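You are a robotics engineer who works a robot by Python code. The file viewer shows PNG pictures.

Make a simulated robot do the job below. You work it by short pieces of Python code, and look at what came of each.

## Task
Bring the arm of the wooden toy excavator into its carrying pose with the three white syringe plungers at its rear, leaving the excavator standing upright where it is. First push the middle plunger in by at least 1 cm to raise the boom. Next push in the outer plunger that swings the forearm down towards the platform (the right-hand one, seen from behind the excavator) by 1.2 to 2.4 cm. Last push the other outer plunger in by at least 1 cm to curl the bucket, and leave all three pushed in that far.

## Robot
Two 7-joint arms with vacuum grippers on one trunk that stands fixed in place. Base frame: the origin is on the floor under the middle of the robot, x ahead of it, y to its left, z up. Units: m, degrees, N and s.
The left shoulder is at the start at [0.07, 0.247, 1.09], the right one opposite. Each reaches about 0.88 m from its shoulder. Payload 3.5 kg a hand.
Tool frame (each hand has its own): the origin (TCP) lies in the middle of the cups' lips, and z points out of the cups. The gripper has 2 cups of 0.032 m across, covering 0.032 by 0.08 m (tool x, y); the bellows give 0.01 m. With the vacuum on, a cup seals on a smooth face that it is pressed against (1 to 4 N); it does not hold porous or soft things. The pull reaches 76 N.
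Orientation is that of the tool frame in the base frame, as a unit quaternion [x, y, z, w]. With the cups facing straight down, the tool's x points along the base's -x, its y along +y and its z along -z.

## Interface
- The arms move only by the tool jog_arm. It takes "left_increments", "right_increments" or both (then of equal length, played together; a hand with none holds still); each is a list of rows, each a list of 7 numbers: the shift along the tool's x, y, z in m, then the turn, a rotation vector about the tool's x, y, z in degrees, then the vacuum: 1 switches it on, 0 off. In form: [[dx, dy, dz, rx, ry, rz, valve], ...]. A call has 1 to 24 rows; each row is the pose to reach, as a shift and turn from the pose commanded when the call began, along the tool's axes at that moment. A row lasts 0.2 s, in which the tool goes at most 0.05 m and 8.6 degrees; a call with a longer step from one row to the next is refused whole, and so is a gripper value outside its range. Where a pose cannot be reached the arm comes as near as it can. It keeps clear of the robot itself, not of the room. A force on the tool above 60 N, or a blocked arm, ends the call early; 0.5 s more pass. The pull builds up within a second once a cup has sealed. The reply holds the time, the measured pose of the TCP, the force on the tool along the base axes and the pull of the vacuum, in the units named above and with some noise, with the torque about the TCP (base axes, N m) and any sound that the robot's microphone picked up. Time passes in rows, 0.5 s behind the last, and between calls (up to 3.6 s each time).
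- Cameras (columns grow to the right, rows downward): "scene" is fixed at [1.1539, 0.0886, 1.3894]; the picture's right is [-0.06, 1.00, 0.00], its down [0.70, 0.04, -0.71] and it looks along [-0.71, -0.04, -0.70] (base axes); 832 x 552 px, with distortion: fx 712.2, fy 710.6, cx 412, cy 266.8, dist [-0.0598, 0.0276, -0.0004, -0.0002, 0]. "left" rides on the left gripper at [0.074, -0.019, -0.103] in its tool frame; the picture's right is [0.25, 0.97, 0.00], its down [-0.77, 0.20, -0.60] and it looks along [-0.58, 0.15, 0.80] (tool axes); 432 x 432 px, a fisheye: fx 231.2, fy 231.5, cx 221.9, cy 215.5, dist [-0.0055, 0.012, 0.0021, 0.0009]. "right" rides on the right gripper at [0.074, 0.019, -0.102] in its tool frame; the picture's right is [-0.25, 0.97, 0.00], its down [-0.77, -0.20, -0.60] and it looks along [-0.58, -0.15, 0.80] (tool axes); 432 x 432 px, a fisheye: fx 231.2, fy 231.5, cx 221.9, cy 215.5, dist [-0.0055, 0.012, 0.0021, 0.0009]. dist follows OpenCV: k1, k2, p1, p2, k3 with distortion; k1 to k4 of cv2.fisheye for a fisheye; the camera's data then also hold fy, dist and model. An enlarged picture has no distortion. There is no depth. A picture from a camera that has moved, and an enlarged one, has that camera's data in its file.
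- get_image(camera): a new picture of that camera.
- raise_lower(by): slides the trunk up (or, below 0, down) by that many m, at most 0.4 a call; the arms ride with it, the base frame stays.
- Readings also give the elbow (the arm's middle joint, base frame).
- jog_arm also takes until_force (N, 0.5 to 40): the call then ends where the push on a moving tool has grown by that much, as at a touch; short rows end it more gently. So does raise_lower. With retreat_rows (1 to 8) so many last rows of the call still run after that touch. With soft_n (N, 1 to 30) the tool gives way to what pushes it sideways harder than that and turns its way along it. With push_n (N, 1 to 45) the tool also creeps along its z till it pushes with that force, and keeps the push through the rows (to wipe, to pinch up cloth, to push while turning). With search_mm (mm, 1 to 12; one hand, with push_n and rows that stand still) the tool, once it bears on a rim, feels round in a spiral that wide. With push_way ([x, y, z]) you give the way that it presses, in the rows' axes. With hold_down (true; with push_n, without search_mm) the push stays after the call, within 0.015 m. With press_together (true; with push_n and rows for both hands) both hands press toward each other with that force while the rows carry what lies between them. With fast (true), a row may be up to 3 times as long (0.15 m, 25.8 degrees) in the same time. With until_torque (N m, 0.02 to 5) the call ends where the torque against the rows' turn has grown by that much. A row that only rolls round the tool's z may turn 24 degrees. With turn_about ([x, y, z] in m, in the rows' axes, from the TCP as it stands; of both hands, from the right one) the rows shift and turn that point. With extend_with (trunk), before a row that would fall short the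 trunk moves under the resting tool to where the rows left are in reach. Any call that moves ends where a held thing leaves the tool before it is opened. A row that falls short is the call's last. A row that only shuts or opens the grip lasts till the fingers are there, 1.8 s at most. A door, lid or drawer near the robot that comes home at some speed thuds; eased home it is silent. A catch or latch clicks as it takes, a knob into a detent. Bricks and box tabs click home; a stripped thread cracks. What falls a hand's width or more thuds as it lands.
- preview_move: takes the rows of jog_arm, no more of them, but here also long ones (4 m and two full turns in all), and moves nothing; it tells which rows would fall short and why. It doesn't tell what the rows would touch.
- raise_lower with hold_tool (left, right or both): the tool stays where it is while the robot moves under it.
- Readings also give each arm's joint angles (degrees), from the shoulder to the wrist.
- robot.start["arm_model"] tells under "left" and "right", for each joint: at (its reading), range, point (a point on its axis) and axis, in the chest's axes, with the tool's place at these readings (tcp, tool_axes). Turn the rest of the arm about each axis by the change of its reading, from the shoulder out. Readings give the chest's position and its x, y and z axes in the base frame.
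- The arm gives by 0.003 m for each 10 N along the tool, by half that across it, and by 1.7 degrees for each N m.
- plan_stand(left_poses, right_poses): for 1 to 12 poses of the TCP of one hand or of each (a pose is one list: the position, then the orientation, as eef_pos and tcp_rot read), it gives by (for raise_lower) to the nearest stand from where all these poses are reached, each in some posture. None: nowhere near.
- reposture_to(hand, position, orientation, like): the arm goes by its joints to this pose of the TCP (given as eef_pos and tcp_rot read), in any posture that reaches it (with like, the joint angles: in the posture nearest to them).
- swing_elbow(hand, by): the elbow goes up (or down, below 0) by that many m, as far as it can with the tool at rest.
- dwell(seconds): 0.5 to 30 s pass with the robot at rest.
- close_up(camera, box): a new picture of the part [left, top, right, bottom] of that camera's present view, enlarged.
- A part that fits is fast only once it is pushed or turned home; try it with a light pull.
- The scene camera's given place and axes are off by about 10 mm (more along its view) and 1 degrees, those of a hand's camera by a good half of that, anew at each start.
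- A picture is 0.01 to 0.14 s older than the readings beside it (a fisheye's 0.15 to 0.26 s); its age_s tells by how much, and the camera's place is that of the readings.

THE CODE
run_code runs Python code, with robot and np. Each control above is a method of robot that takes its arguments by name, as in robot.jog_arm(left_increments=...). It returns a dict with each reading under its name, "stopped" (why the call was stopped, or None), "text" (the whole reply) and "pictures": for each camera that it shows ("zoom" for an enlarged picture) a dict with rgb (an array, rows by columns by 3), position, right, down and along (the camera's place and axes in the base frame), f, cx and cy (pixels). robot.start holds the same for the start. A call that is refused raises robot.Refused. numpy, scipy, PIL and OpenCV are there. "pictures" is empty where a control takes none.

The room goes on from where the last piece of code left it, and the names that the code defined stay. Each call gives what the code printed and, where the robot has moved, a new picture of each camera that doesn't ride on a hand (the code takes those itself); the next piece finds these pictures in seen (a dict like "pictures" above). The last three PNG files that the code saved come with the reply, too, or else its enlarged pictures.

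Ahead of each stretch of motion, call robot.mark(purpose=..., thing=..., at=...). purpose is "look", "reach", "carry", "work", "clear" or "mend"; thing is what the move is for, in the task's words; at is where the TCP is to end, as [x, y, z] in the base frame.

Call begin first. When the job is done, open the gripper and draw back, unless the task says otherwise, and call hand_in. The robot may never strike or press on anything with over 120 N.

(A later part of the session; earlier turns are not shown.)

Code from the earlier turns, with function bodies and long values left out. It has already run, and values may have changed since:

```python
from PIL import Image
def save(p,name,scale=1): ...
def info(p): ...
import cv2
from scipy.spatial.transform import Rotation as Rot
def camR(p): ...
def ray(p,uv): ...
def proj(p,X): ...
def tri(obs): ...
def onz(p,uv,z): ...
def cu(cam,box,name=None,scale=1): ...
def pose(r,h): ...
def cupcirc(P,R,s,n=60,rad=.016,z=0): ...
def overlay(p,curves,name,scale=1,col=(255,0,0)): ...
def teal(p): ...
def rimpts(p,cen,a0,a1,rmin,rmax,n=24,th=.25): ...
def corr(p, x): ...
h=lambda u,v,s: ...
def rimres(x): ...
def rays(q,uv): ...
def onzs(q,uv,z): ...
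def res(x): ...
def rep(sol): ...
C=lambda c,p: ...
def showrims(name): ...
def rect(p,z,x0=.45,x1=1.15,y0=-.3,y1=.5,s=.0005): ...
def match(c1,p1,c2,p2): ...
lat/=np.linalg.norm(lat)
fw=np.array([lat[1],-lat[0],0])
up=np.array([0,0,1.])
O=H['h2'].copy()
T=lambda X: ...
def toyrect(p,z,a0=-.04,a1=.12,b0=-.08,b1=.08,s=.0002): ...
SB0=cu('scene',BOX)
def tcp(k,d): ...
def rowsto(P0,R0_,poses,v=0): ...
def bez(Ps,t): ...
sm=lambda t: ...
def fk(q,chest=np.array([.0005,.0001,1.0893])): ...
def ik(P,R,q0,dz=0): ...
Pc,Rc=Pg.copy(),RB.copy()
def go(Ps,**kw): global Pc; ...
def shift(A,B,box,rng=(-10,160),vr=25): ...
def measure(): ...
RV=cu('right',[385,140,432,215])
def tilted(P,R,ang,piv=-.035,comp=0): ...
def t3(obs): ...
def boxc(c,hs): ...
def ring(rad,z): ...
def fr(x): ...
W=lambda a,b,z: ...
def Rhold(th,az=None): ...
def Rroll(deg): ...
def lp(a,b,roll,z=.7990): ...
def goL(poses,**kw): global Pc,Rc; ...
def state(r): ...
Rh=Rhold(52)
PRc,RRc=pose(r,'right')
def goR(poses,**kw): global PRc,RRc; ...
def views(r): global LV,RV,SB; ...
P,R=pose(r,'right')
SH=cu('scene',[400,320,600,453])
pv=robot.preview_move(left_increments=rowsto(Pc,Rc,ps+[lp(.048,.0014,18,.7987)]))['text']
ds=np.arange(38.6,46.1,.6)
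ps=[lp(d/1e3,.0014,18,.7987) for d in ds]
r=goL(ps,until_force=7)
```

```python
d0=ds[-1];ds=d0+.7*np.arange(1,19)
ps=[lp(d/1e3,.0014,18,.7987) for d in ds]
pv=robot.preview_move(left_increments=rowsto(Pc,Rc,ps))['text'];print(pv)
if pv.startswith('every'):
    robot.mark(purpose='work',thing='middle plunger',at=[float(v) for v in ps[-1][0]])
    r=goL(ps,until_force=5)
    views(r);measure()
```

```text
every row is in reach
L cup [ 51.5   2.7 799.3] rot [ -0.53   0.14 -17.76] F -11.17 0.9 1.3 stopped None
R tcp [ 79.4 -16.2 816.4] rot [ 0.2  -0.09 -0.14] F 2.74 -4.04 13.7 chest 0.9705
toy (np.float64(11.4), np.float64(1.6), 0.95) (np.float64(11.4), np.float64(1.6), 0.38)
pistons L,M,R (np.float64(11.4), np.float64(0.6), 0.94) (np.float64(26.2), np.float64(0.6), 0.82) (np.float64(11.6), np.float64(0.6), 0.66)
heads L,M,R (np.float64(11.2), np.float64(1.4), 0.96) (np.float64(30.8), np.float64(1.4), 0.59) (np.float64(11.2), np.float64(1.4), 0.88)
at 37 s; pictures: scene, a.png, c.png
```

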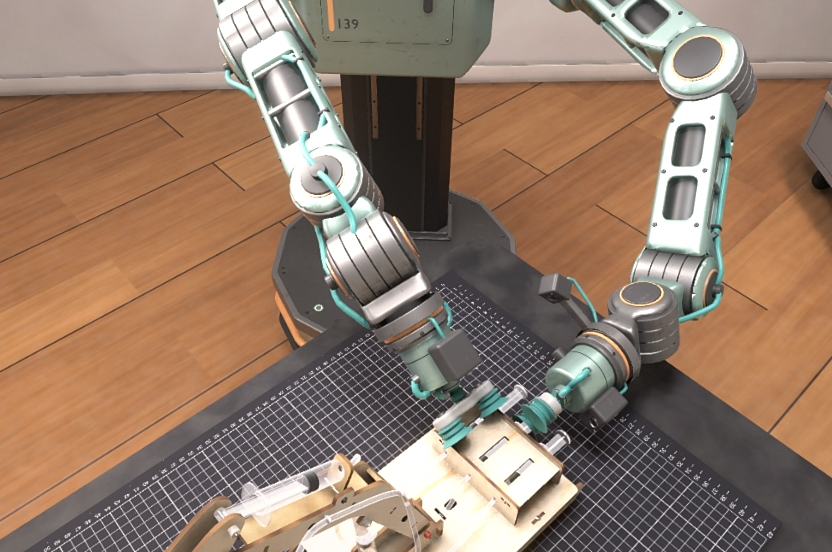

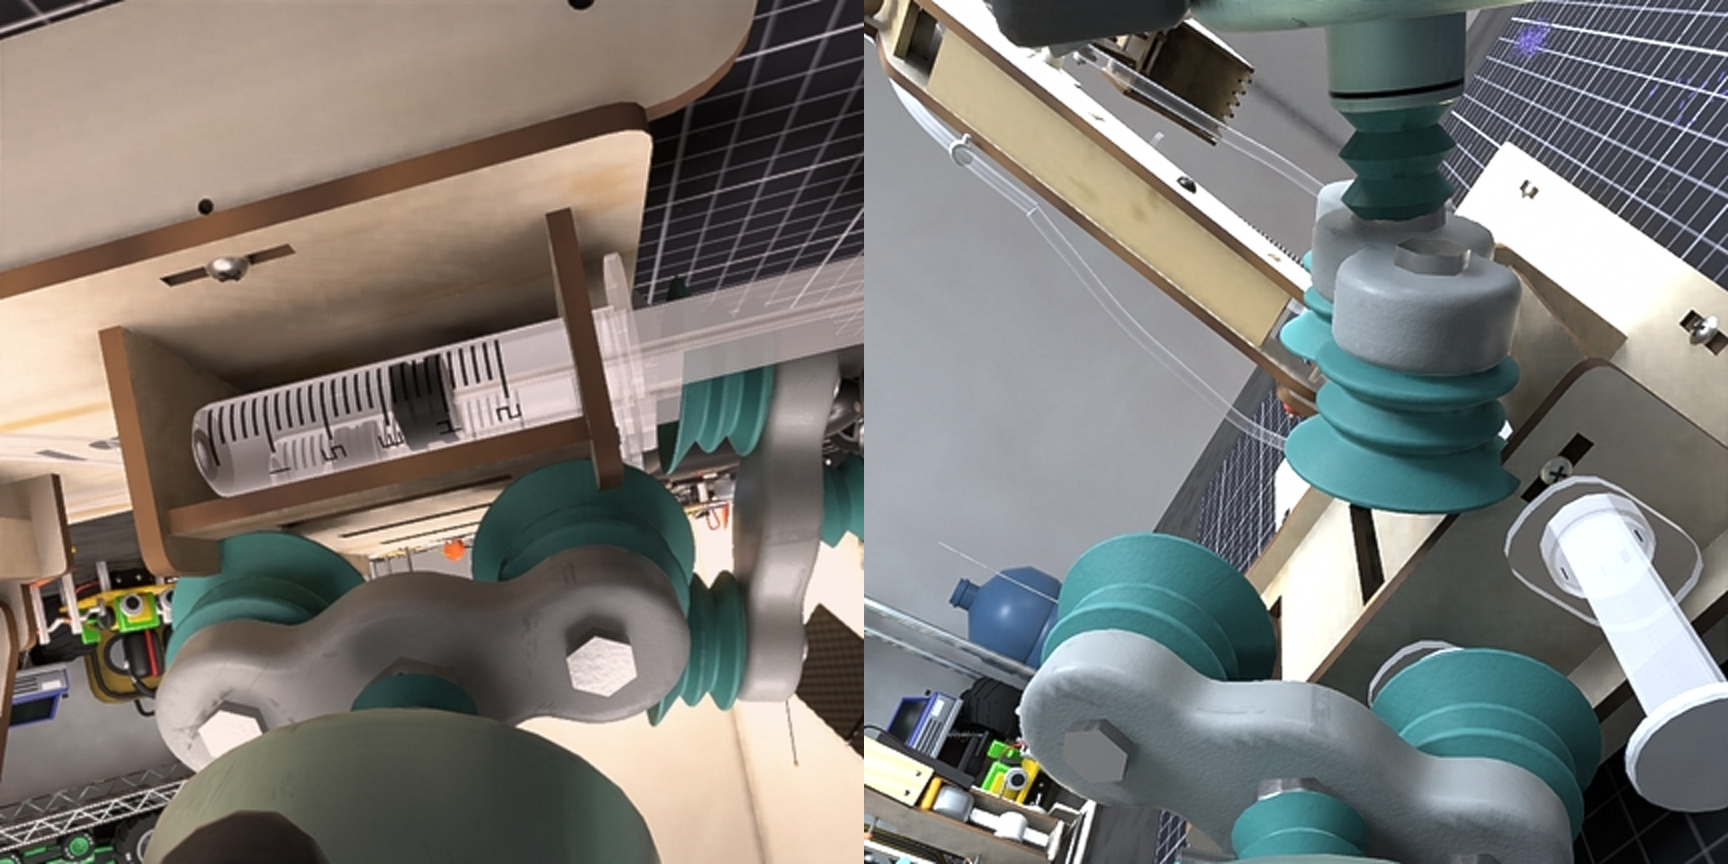

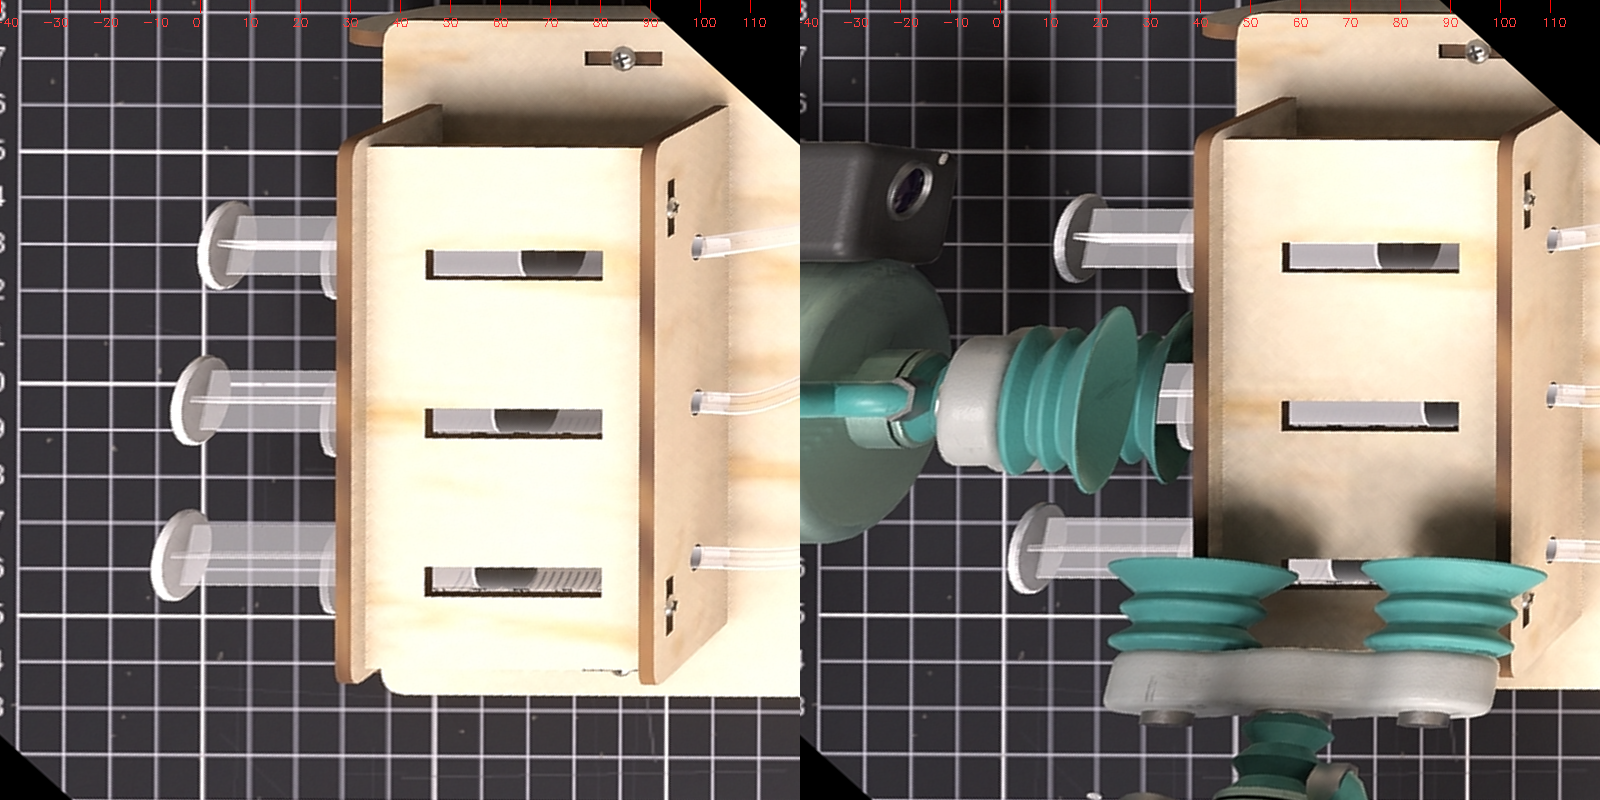

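```python
def defl(P,R,rx,ry,comp):
    Rt=Rot.from_rotvec(np.radians([rx,ry,0])).as_matrix();pv=np.array([0,0,-.018])
    return P+R@(pv-Rt@pv+np.array([0,0,-comp])),R@Rt
def body(P,R):
    o=[cupcirc(P,R,s,40,rad,z) for s in(-1,1) for rad,z in((.0162,0),(.0125,-.008),(.0135,-.013),(.0125,-.017),(.0125,-.028))]
    return o+[cupcirc(P,R,0,40,.0145,z) for z in(-.017,-.028)]
PRh,RRh=pose(r,'right');PLh,RLh=pose(r,'left')
bR=body(*defl(PRh-fw*.001,RRh,0,-14,.01));bL=body(*defl(PLh+fw*.001,RLh,-15,0,.01))
SH=cu('scene',[420,350,600,470])
overlay(C('s',SH),bR+bL,'b.png',1.6);overlay(C('l',LV),bR+bL,'a.png',2.5)
from scipy.spatial import cKDTree
tR=cKDTree(np.vstack(bR))
g=lambda *a:np.array(np.meshgrid(*a)).reshape(3,-1).T
wall=cKDTree([W(*p) for p in g([.0486,.0516],np.arange(-.047,.056,.001),np.arange(.783,.8166,.0005))])
an=np.linspace(0,2*np.pi,60)
fl=cKDTree([W(.0432,b+.009*np.cos(a),.7987+.013*np.sin(a)) for a in an for b in(-.0295,.0014,.0325)])
hd2=cKDTree([W(f,.0014+.009*np.cos(a),.7987+.009*np.sin(a)) for a in an for f in(.0253,.027)])
for roll in(30,35,40,43,46,50):
    B=np.vstack(body(*defl(*lp(.0064+.017+.0265+.001,-.0295,roll,.7995),-15,0,.01)))
    print(roll,[round(t.query(B)[0].min()*1e3,1) for t in(tR,wall,fl,hd2)])
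```

```text
30 [np.float64(1.7), np.float64(6.8), np.float64(5.0), np.float64(5.7)]
35 [np.float64(4.3), np.float64(5.4), np.float64(5.0), np.float64(3.9)]
40 [np.float64(1.1), np.float64(4.0), np.float64(4.7), np.float64(2.2)]
43 [np.float64(1.7), np.float64(3.2), np.float64(3.1), np.float64(1.4)]
46 [np.float64(3.7), np.float64(2.5), np.float64(1.5), np.float64(0.9)]
50 [np.float64(6.5), np.float64(1.3), np.float64(0.4), np.float64(0.5)]
at 37 s; pictures: b.png, a.png
```

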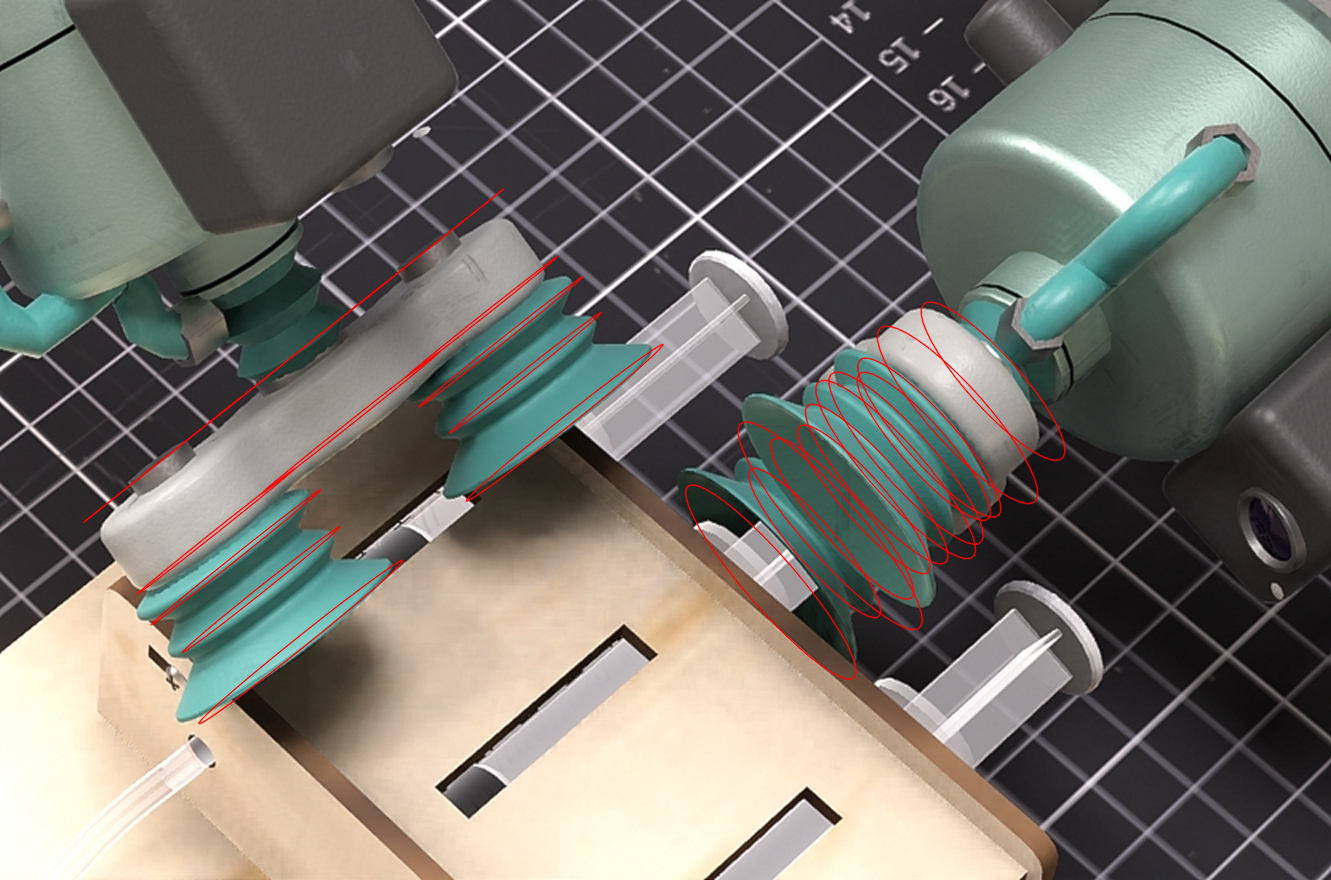

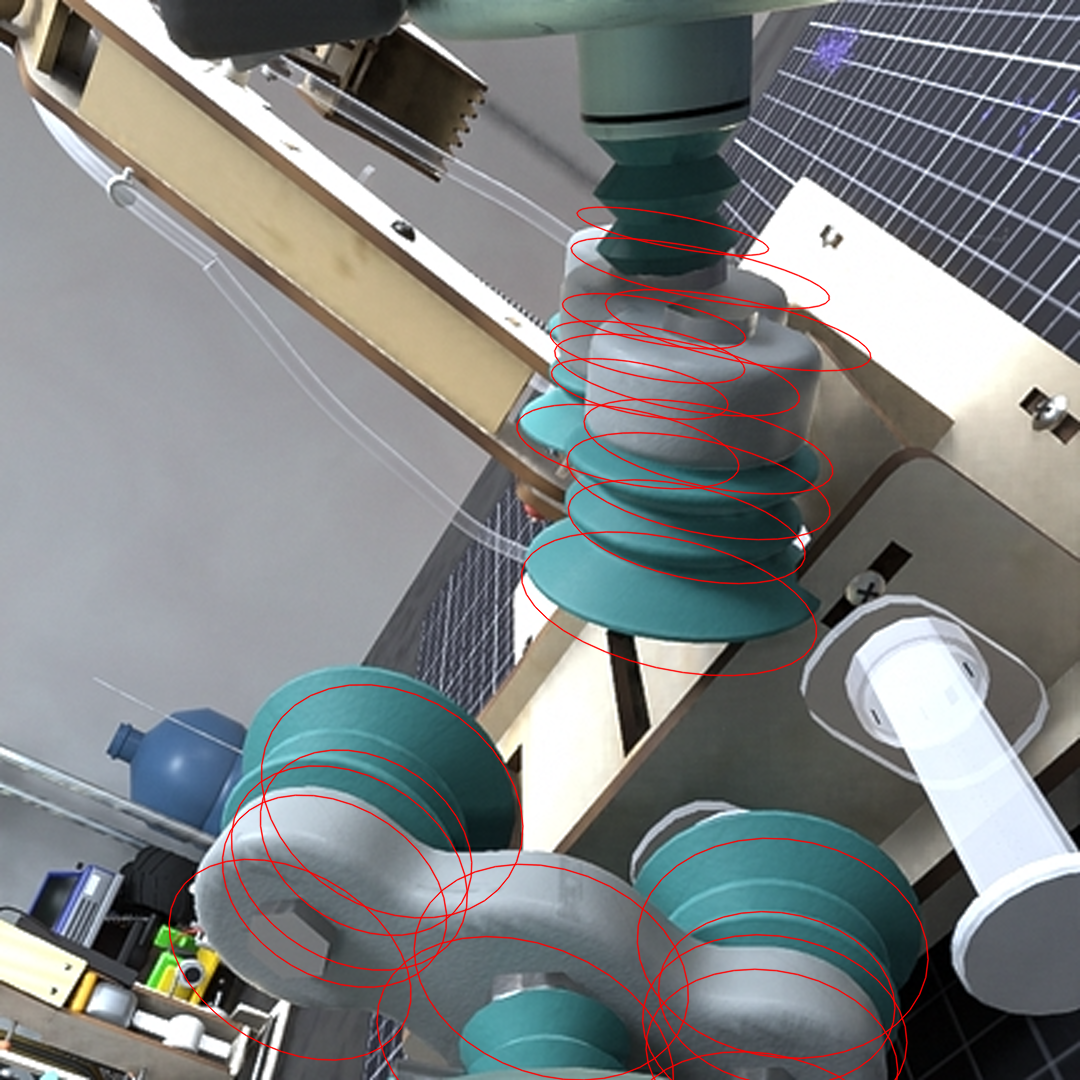

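```python
ps=[lp(d/1e3,.0014,18,.7987) for d in(56,52,46,38,29,20,11,4)]
for i,d in enumerate((-1,-4,-5,-5,-4,-2,1)):
    u=sm((i+.6)/6.3);ps.append(lp(d/1e3,.0014+(-.0290-.0014)*u,18+22*u,.7987-.0005*u))
pv=robot.preview_move(left_increments=rowsto(Pc,Rc,ps+[lp(d,-.029,40,.7982) for d in(.02,.04,.05,.056)]))['text'];print(pv)
if pv.startswith('every'):
    robot.mark(purpose='reach',thing='right-hand outer plunger',at=[float(v) for v in ps[-1][0]])
    r=goL(ps)
    views(r)
def measure():
    A=toyrect(C('s',SB0),.7987);B=toyrect(C('s',SB),.7987)
    f=lambda t:tuple(float(v) for v in t)
    print('toy',f(shift(A,B,(630,170,700,250),(-20,90))),f(shift(A,B,(415,240,450,290),(-20,90))),f(shift(A,B,(415,398,450,448),(-20,90))))
    print('pistons L,M,R',[f(shift(A,B,b,vr=14)) for b in((505,254,535,272),(480,412,510,430),(460,571,490,589))])
    print('heads L,M,R',[f(shift(A,B,b)) for b in((196,205,232,285),(169,359,205,439),(149,513,185,593))])
measure()
```

```text
every row is in reach
L cup [  1.2 -27.9 796.4] rot [ -0.3   -0.21 -39.83] F 0.14 0.28 -0.9 stopped None
R tcp [ 79.4 -15.9 816.4] rot [ 0.11 -0.13 -0.09] F 1.26 -1.99 13.9 chest 0.97
toy (11.4, 1.6, 0.96) (11.2, 1.6, 0.98) (11.2, 1.6, 0.96)
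pistons L,M,R [(11.2, 1.8, 1.0), (26.0, 1.6, 1.0), (11.4, 1.6, 0.98)]
heads L,M,R [(11.2, 1.6, 0.85), (26.0, 1.6, 0.87), (11.4, 1.6, 0.91)]
at 41 s; pictures: scene, a.png, c.png
```

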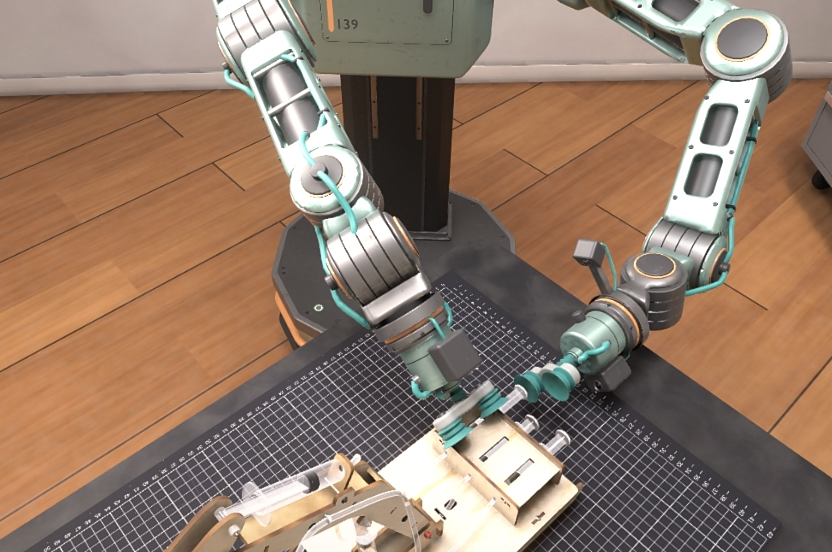

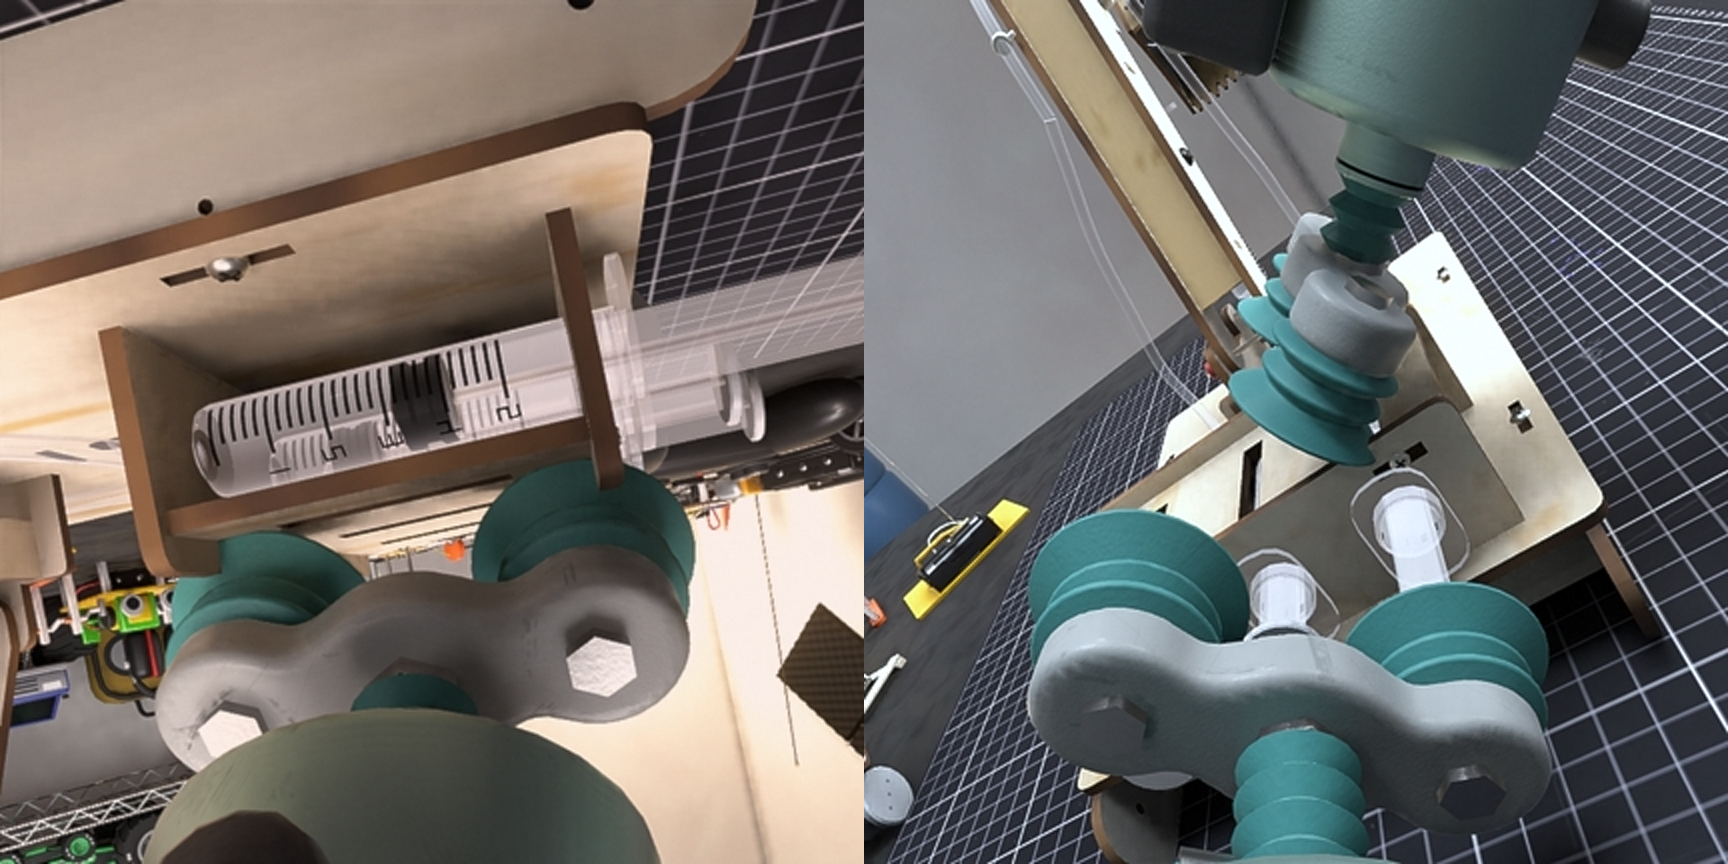

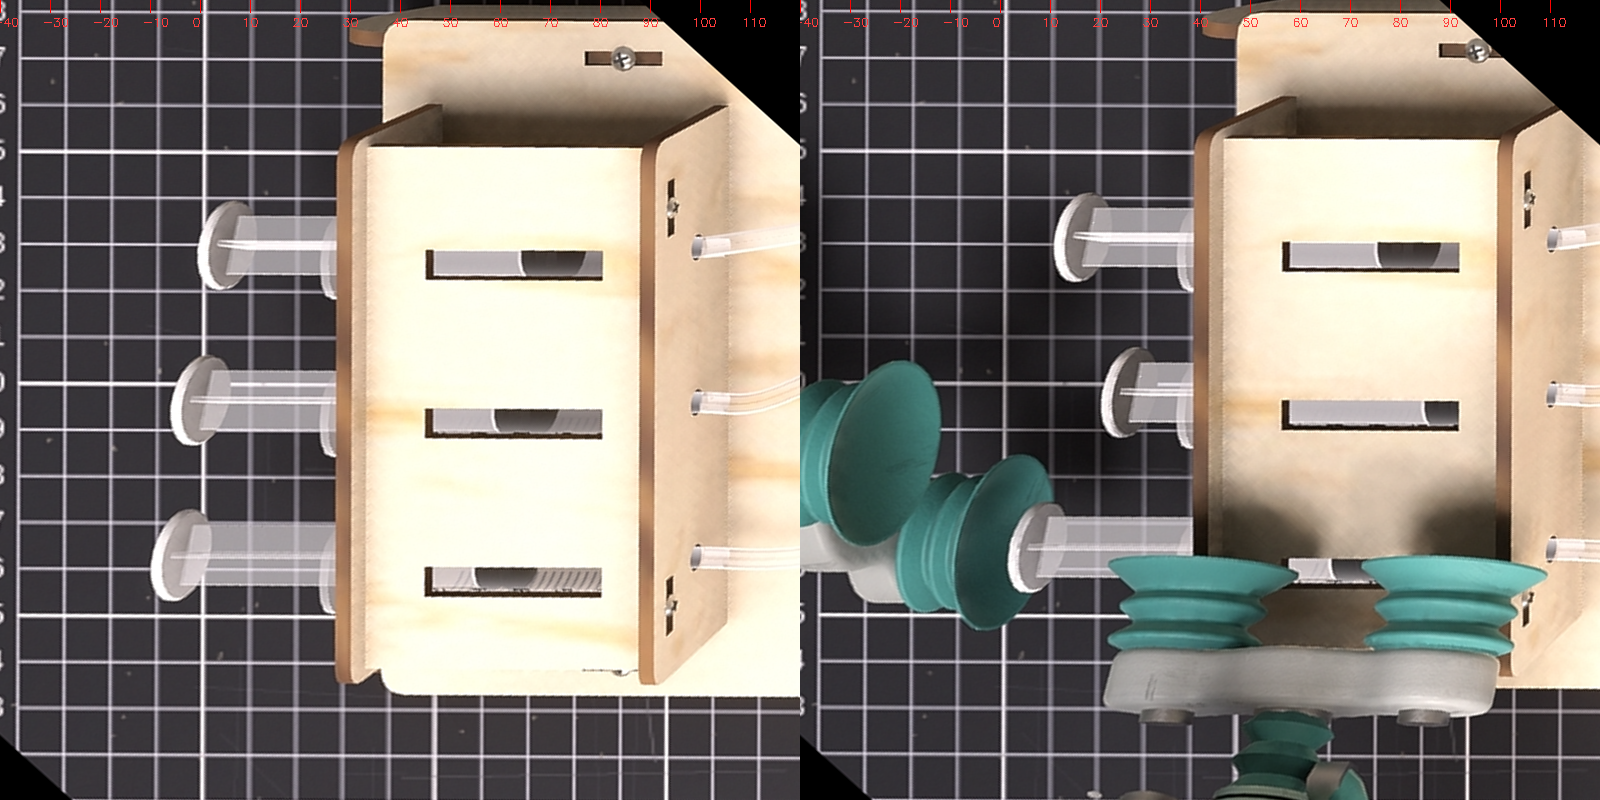

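```python
RV1=RV
ds=[5,9.5,14,18,21.5,24.5,27,29.5,31.5,33.5,35,36.2,37.2,38.2,39.2,40.2,41.2,42.1,43]
ps=[lp(d/1e3,-.029,40,.7985) for d in ds]
robot.mark(purpose='work',thing='right-hand outer plunger',at=[float(v) for v in ps[-1][0]])
r=goL(ps,until_force=17)
views(r);measure()
```

```text
L cup [ 38.6 -27.5 798.8] rot [ -0.37  -0.21 -39.98] F -5.66 -0.82 -0.9 stopped None
R tcp [ 79.4 -16.  816.4] rot [ 0.2  -0.09 -0.14] F 2.04 -1.78 12.2 chest 0.9699
toy (11.4, 1.8, 0.97) (11.4, 1.8, 0.99) (11.4, 1.8, 0.95)
pistons L,M,R [(11.4, 1.6, 0.99), (26.0, 1.6, 1.0), (17.4, 1.8, 0.71)]
heads L,M,R [(11.4, 1.8, 0.84), (26.0, 1.8, 0.6), (19.8, -3.2, 0.57)]
at 45 s; pictures: scene, a.png, c.png
```

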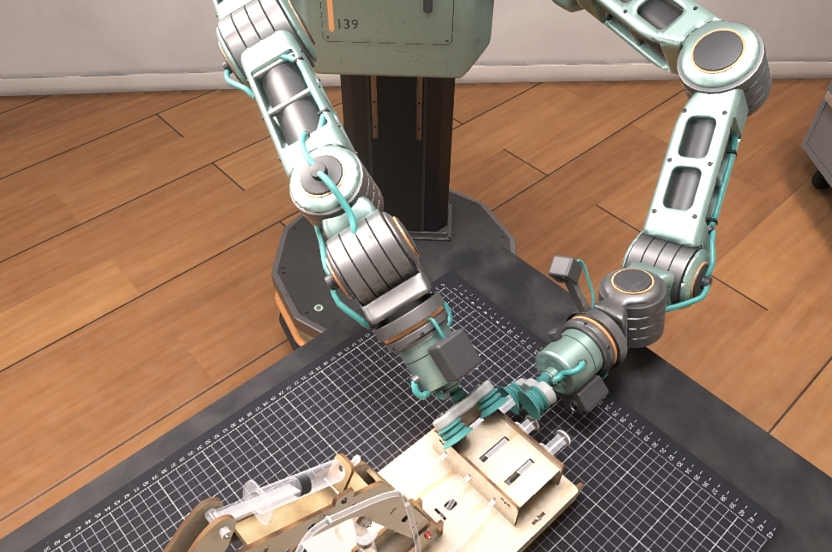

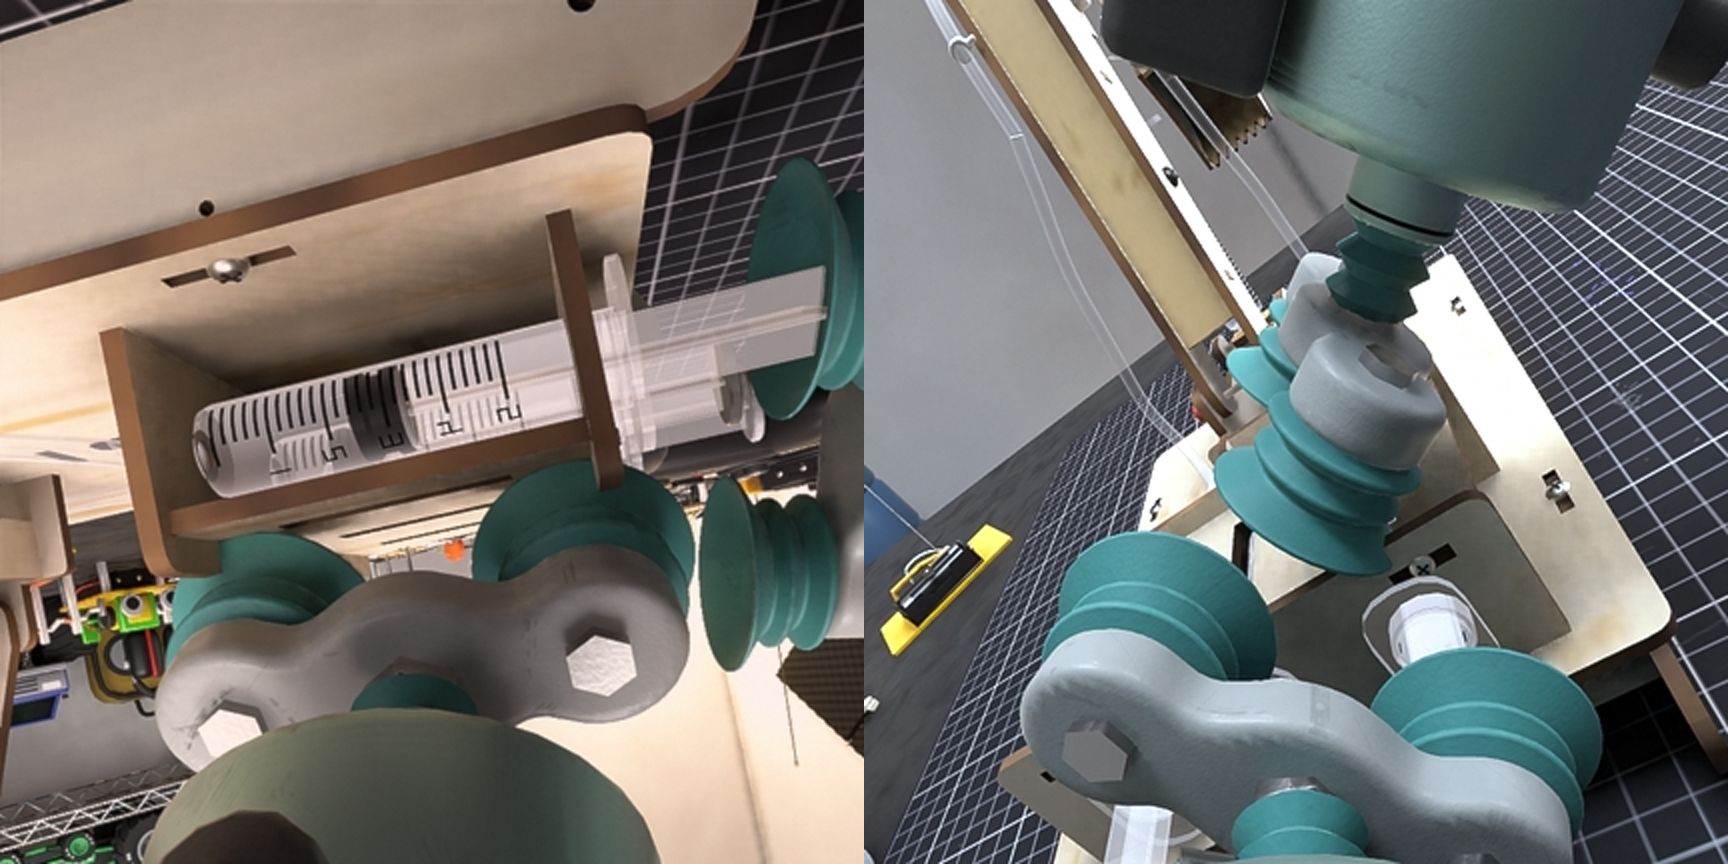

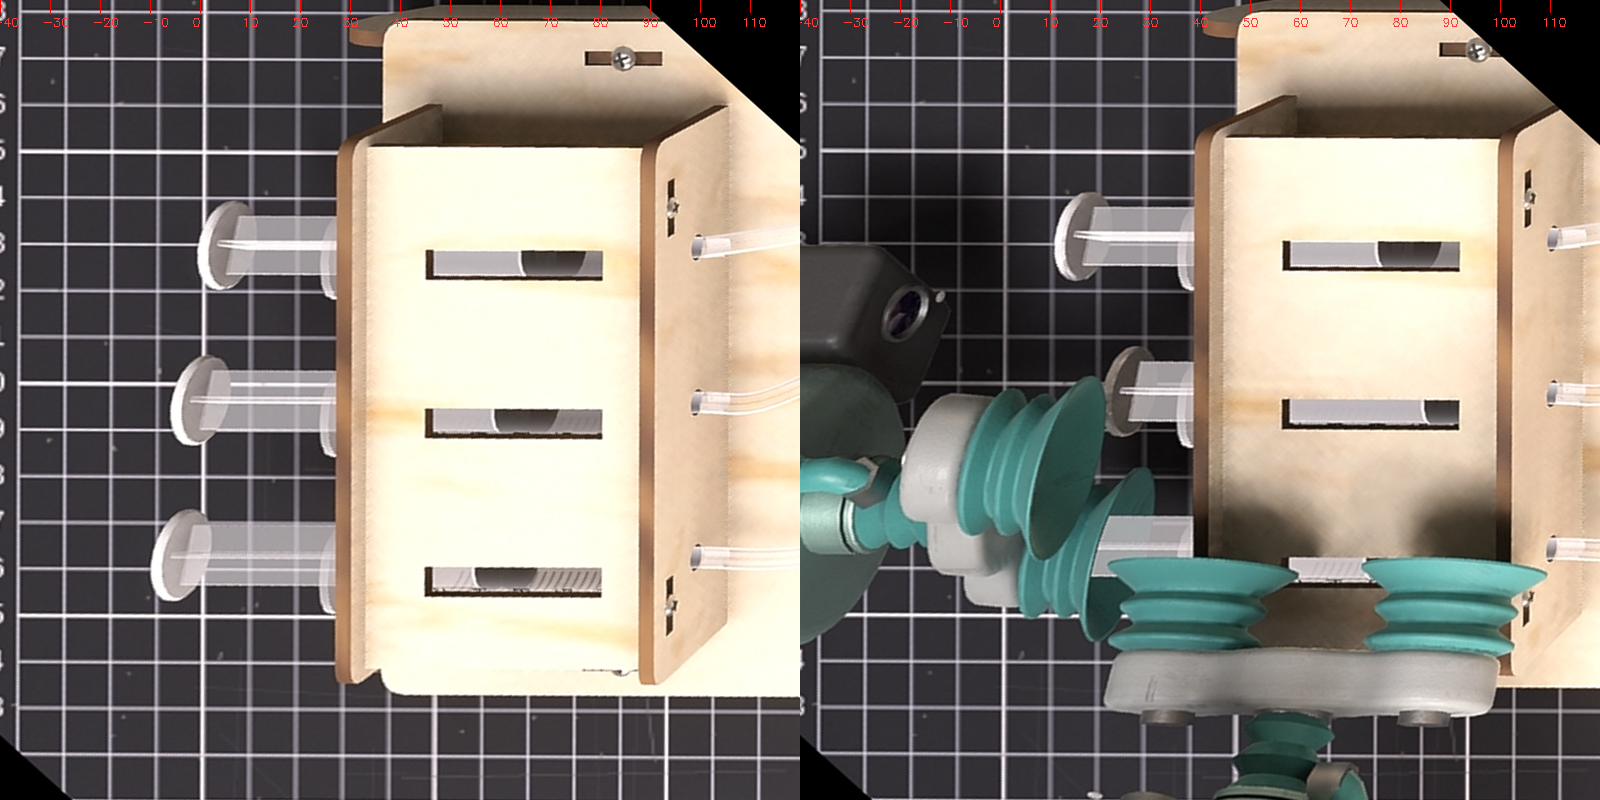

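```python
ds=43+np.arange(1,12)*10/11
ps=[lp(d/1e3,-.029,40,.7985) for d in ds]
robot.mark(purpose='work',thing='right-hand outer plunger',at=[float(v) for v in ps[-1][0]])
r=goL(ps,until_force=6)
views(r);measure()
def siderect(p,b,a0=0,a1=.12,z0=.775,z1=.825,s=.0001):
    A,Z=np.meshgrid(np.arange(a0,a1,s),np.arange(z1,z0,-s))
    Wp=O+A.reshape(-1,1)*fw+b*lat;Wp[:,2]=Z.ravel()
    uv=proj(p,Wp).reshape(A.shape+(2,)).astype(np.float32)
    im=cv2.remap(np.asarray(p['rgb']).astype('uint8'),uv[...,0],uv[...,1],cv2.INTER_CUBIC)
    for a in np.arange(a0,a1,.01):
        u=int(round((a-a0)/s));cv2.line(im,(u,0),(u,12),(255,0,0),1);cv2.putText(im,'%d'%round(a*1e3),(u-8,26),0,.4,(255,60,60),1)
    return im
q=C('r',RV);q1=dict(q);q1['rgb']=RV1['rgb']
Image.fromarray(np.vstack([siderect(q1,-.0292),siderect(q,-.0292)])).save('b.png')
```

```text
L cup [ 49.3 -29.4 798. ] rot [ -0.6   -0.18 -39.86] F -6.01 -0.18 0.9 stopped None
R tcp [ 79.5 -16.  816.4] rot [ 0.2  -0.09 -0.14] F 3.45 -2.49 12.7 chest 0.97
toy (11.6, 2.0, 0.97) (11.4, 2.0, 0.98) (11.4, 2.0, 0.95)
pistons L,M,R [(11.4, 2.0, 1.0), (26.0, 2.0, 0.99), (17.4, 2.0, 0.76)]
heads L,M,R [(11.4, 2.0, 0.86), (26.4, 2.8, 0.51), (30.4, -3.8, 0.55)]
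at 47 s; pictures: scene, a.png, c.png, b.png
```

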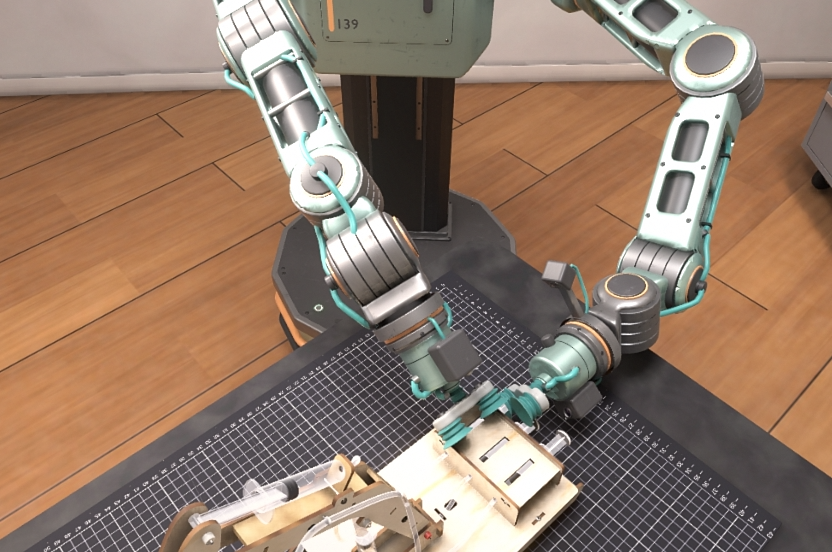

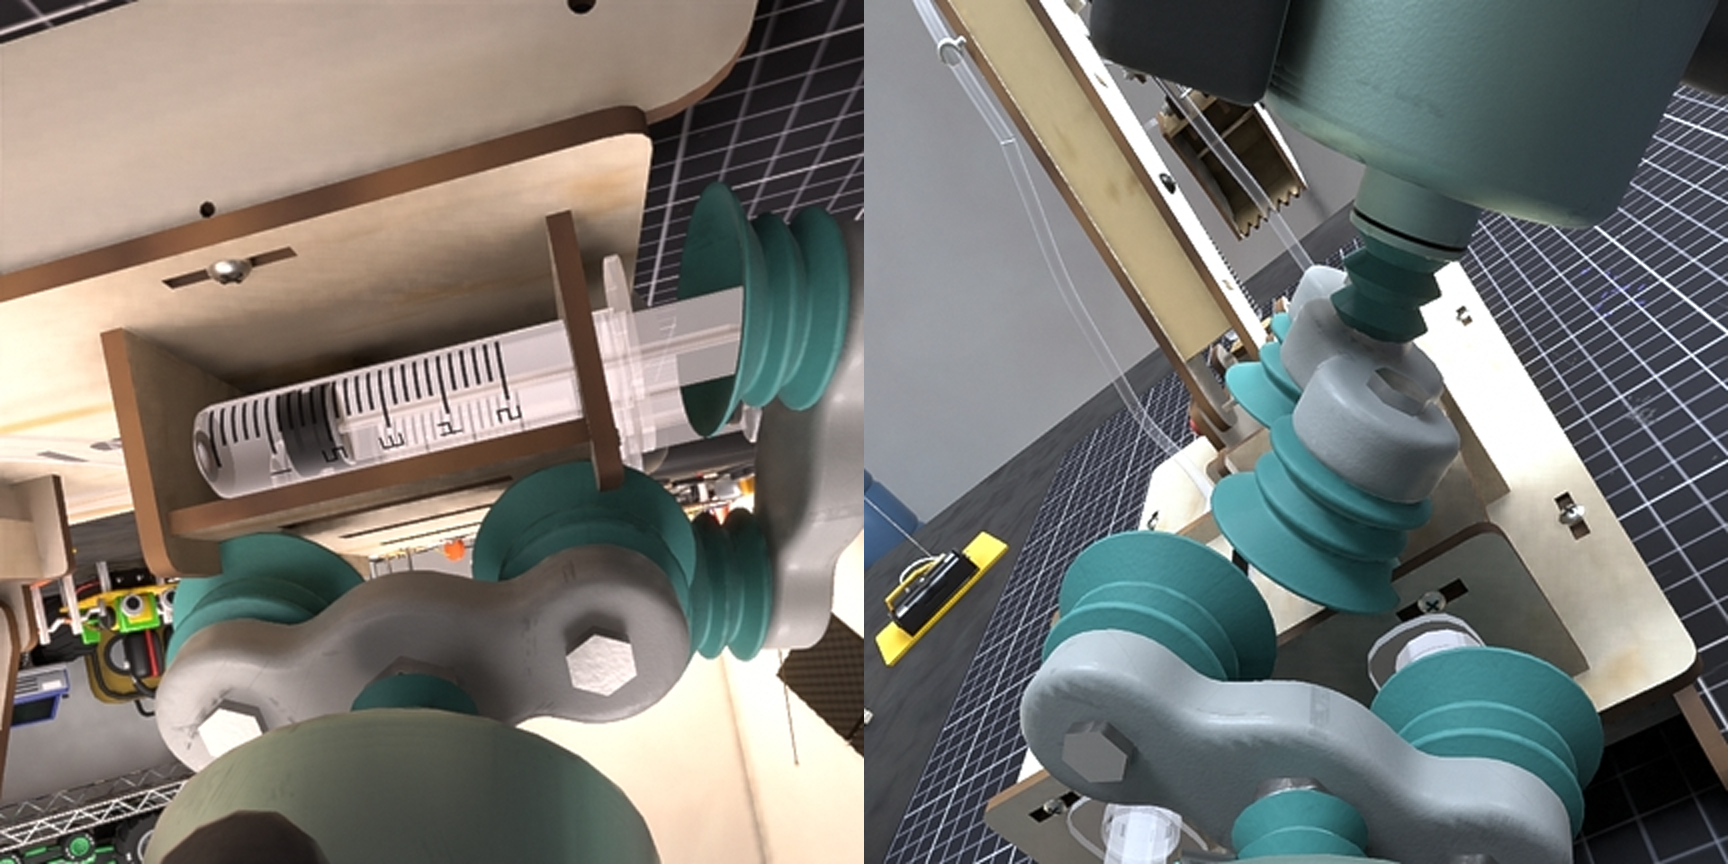

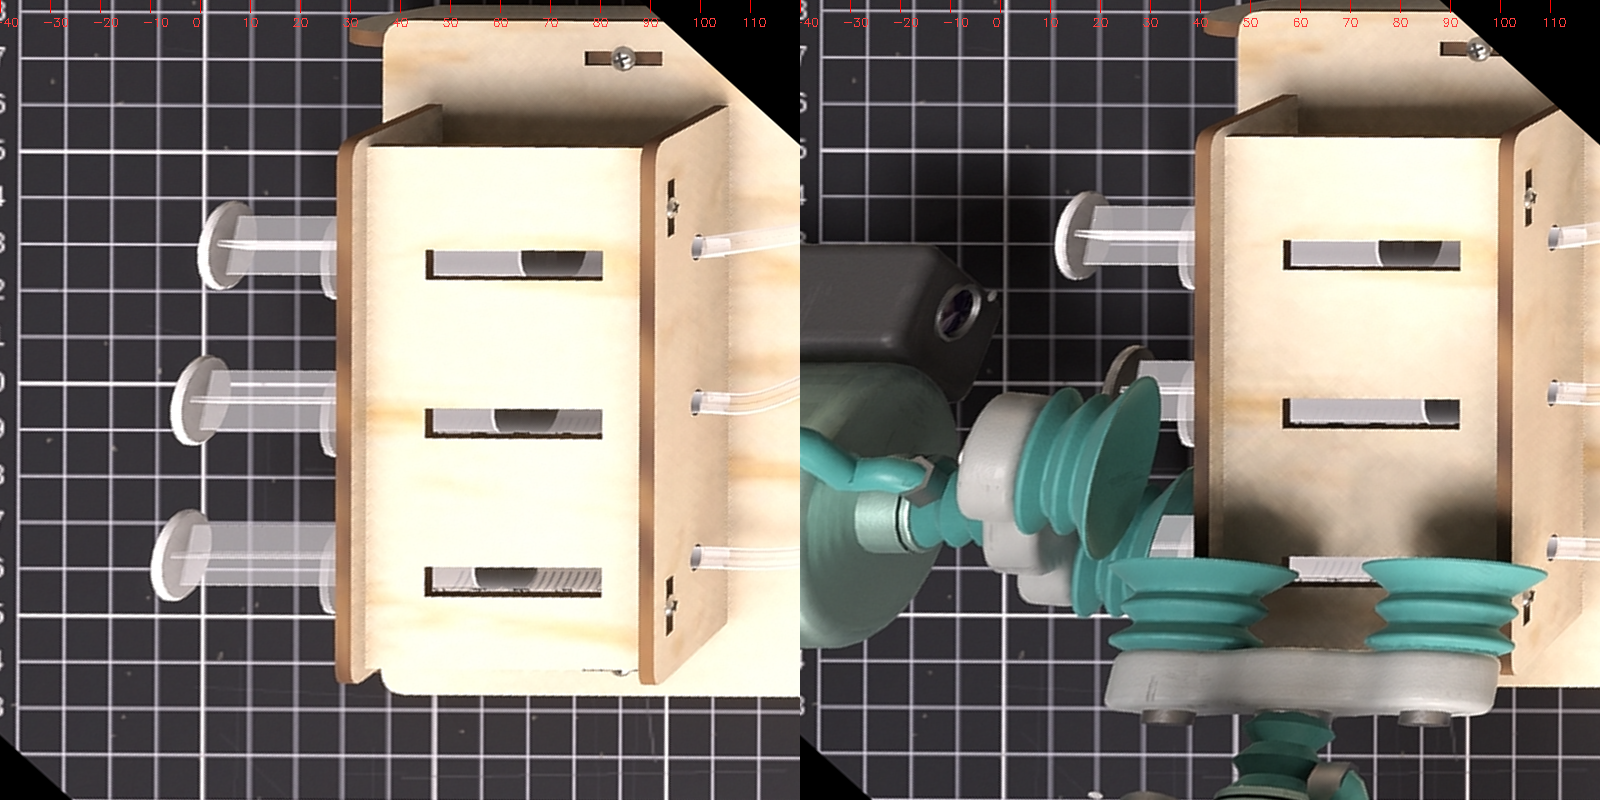

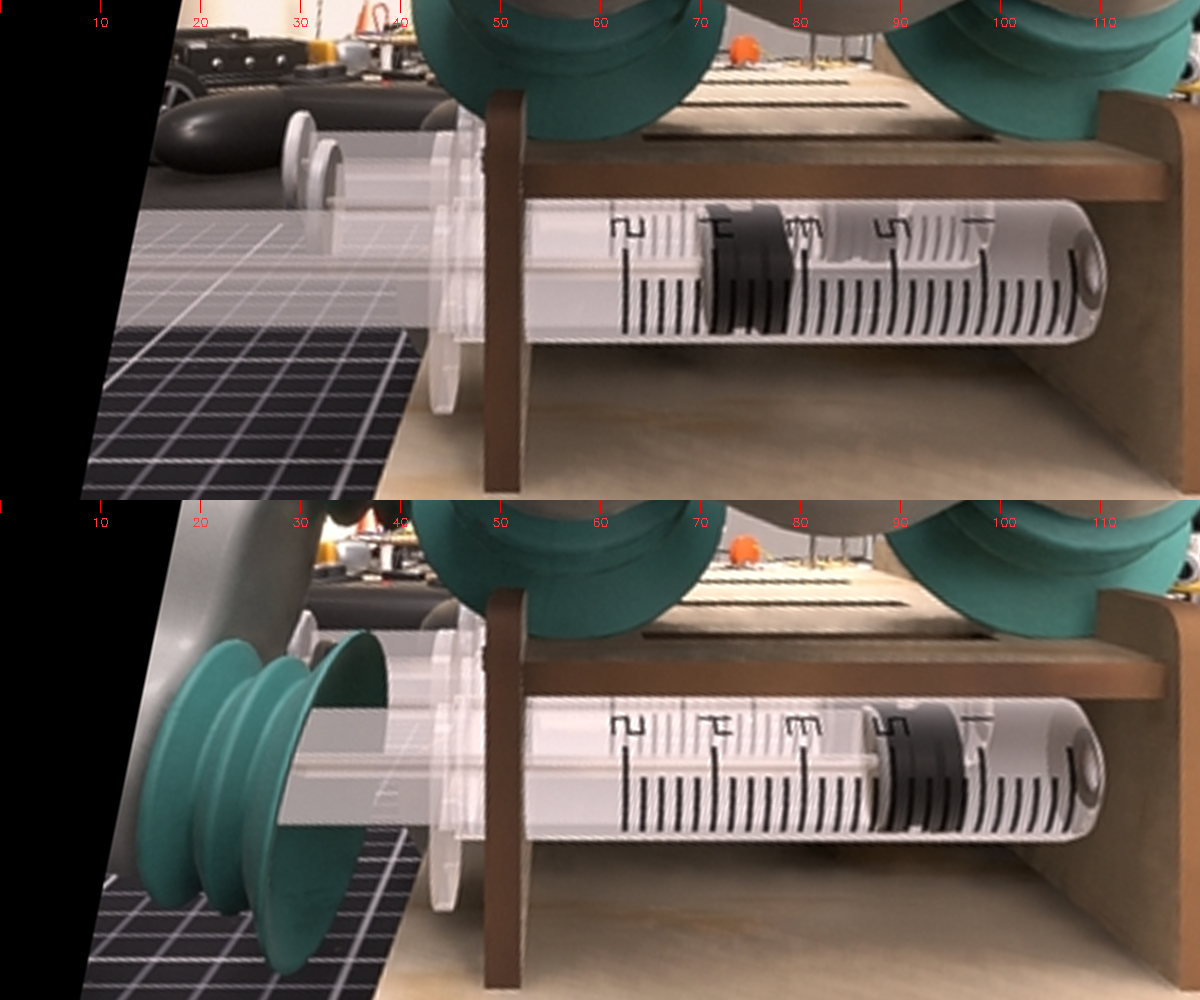

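```python
ps=[lp(d/1e3,-.029,40,.7985) for d in(50,45,38,30,22,15)]
for i,d in enumerate((10,7,5,4,4,4,5,7,9)):
    u=sm((i+1)/8.6);ps.append(lp(d/1e3,-.029+(.0334+.029)*u,40-26*u,.7985))
pv=robot.preview_move(left_increments=rowsto(Pc,Rc,ps+[lp(d,.0334,14,.7985) for d in(.03,.05,.062)]))['text'];print(pv)
if pv.startswith('every'):
    robot.mark(purpose='reach',thing='other outer plunger',at=[float(v) for v in ps[-1][0]])
    r=goL(ps)
    views(r);measure()
```

```text
every row is in reach
L cup [  8.3  33.5 797.1] rot [ -0.02   0.26 -13.99] F 0.21 0.21 -0.3 stopped None
R tcp [ 79.4 -15.8 816.3] rot [ 0.18  0.05 -0.08] F 1.33 -2.34 14.2 chest 0.97
toy (11.6, 2.0, 0.96) (11.4, 2.2, 0.97) (11.4, 2.2, 0.97)
pistons L,M,R [(11.4, 2.2, 0.99), (26.0, 1.8, 0.99), (17.4, 2.2, 0.78)]
heads L,M,R [(11.4, 2.2, 0.87), (26.0, 2.2, 0.83), (29.2, 2.2, 0.69)]
at 51 s; pictures: scene, a.png, c.png
```

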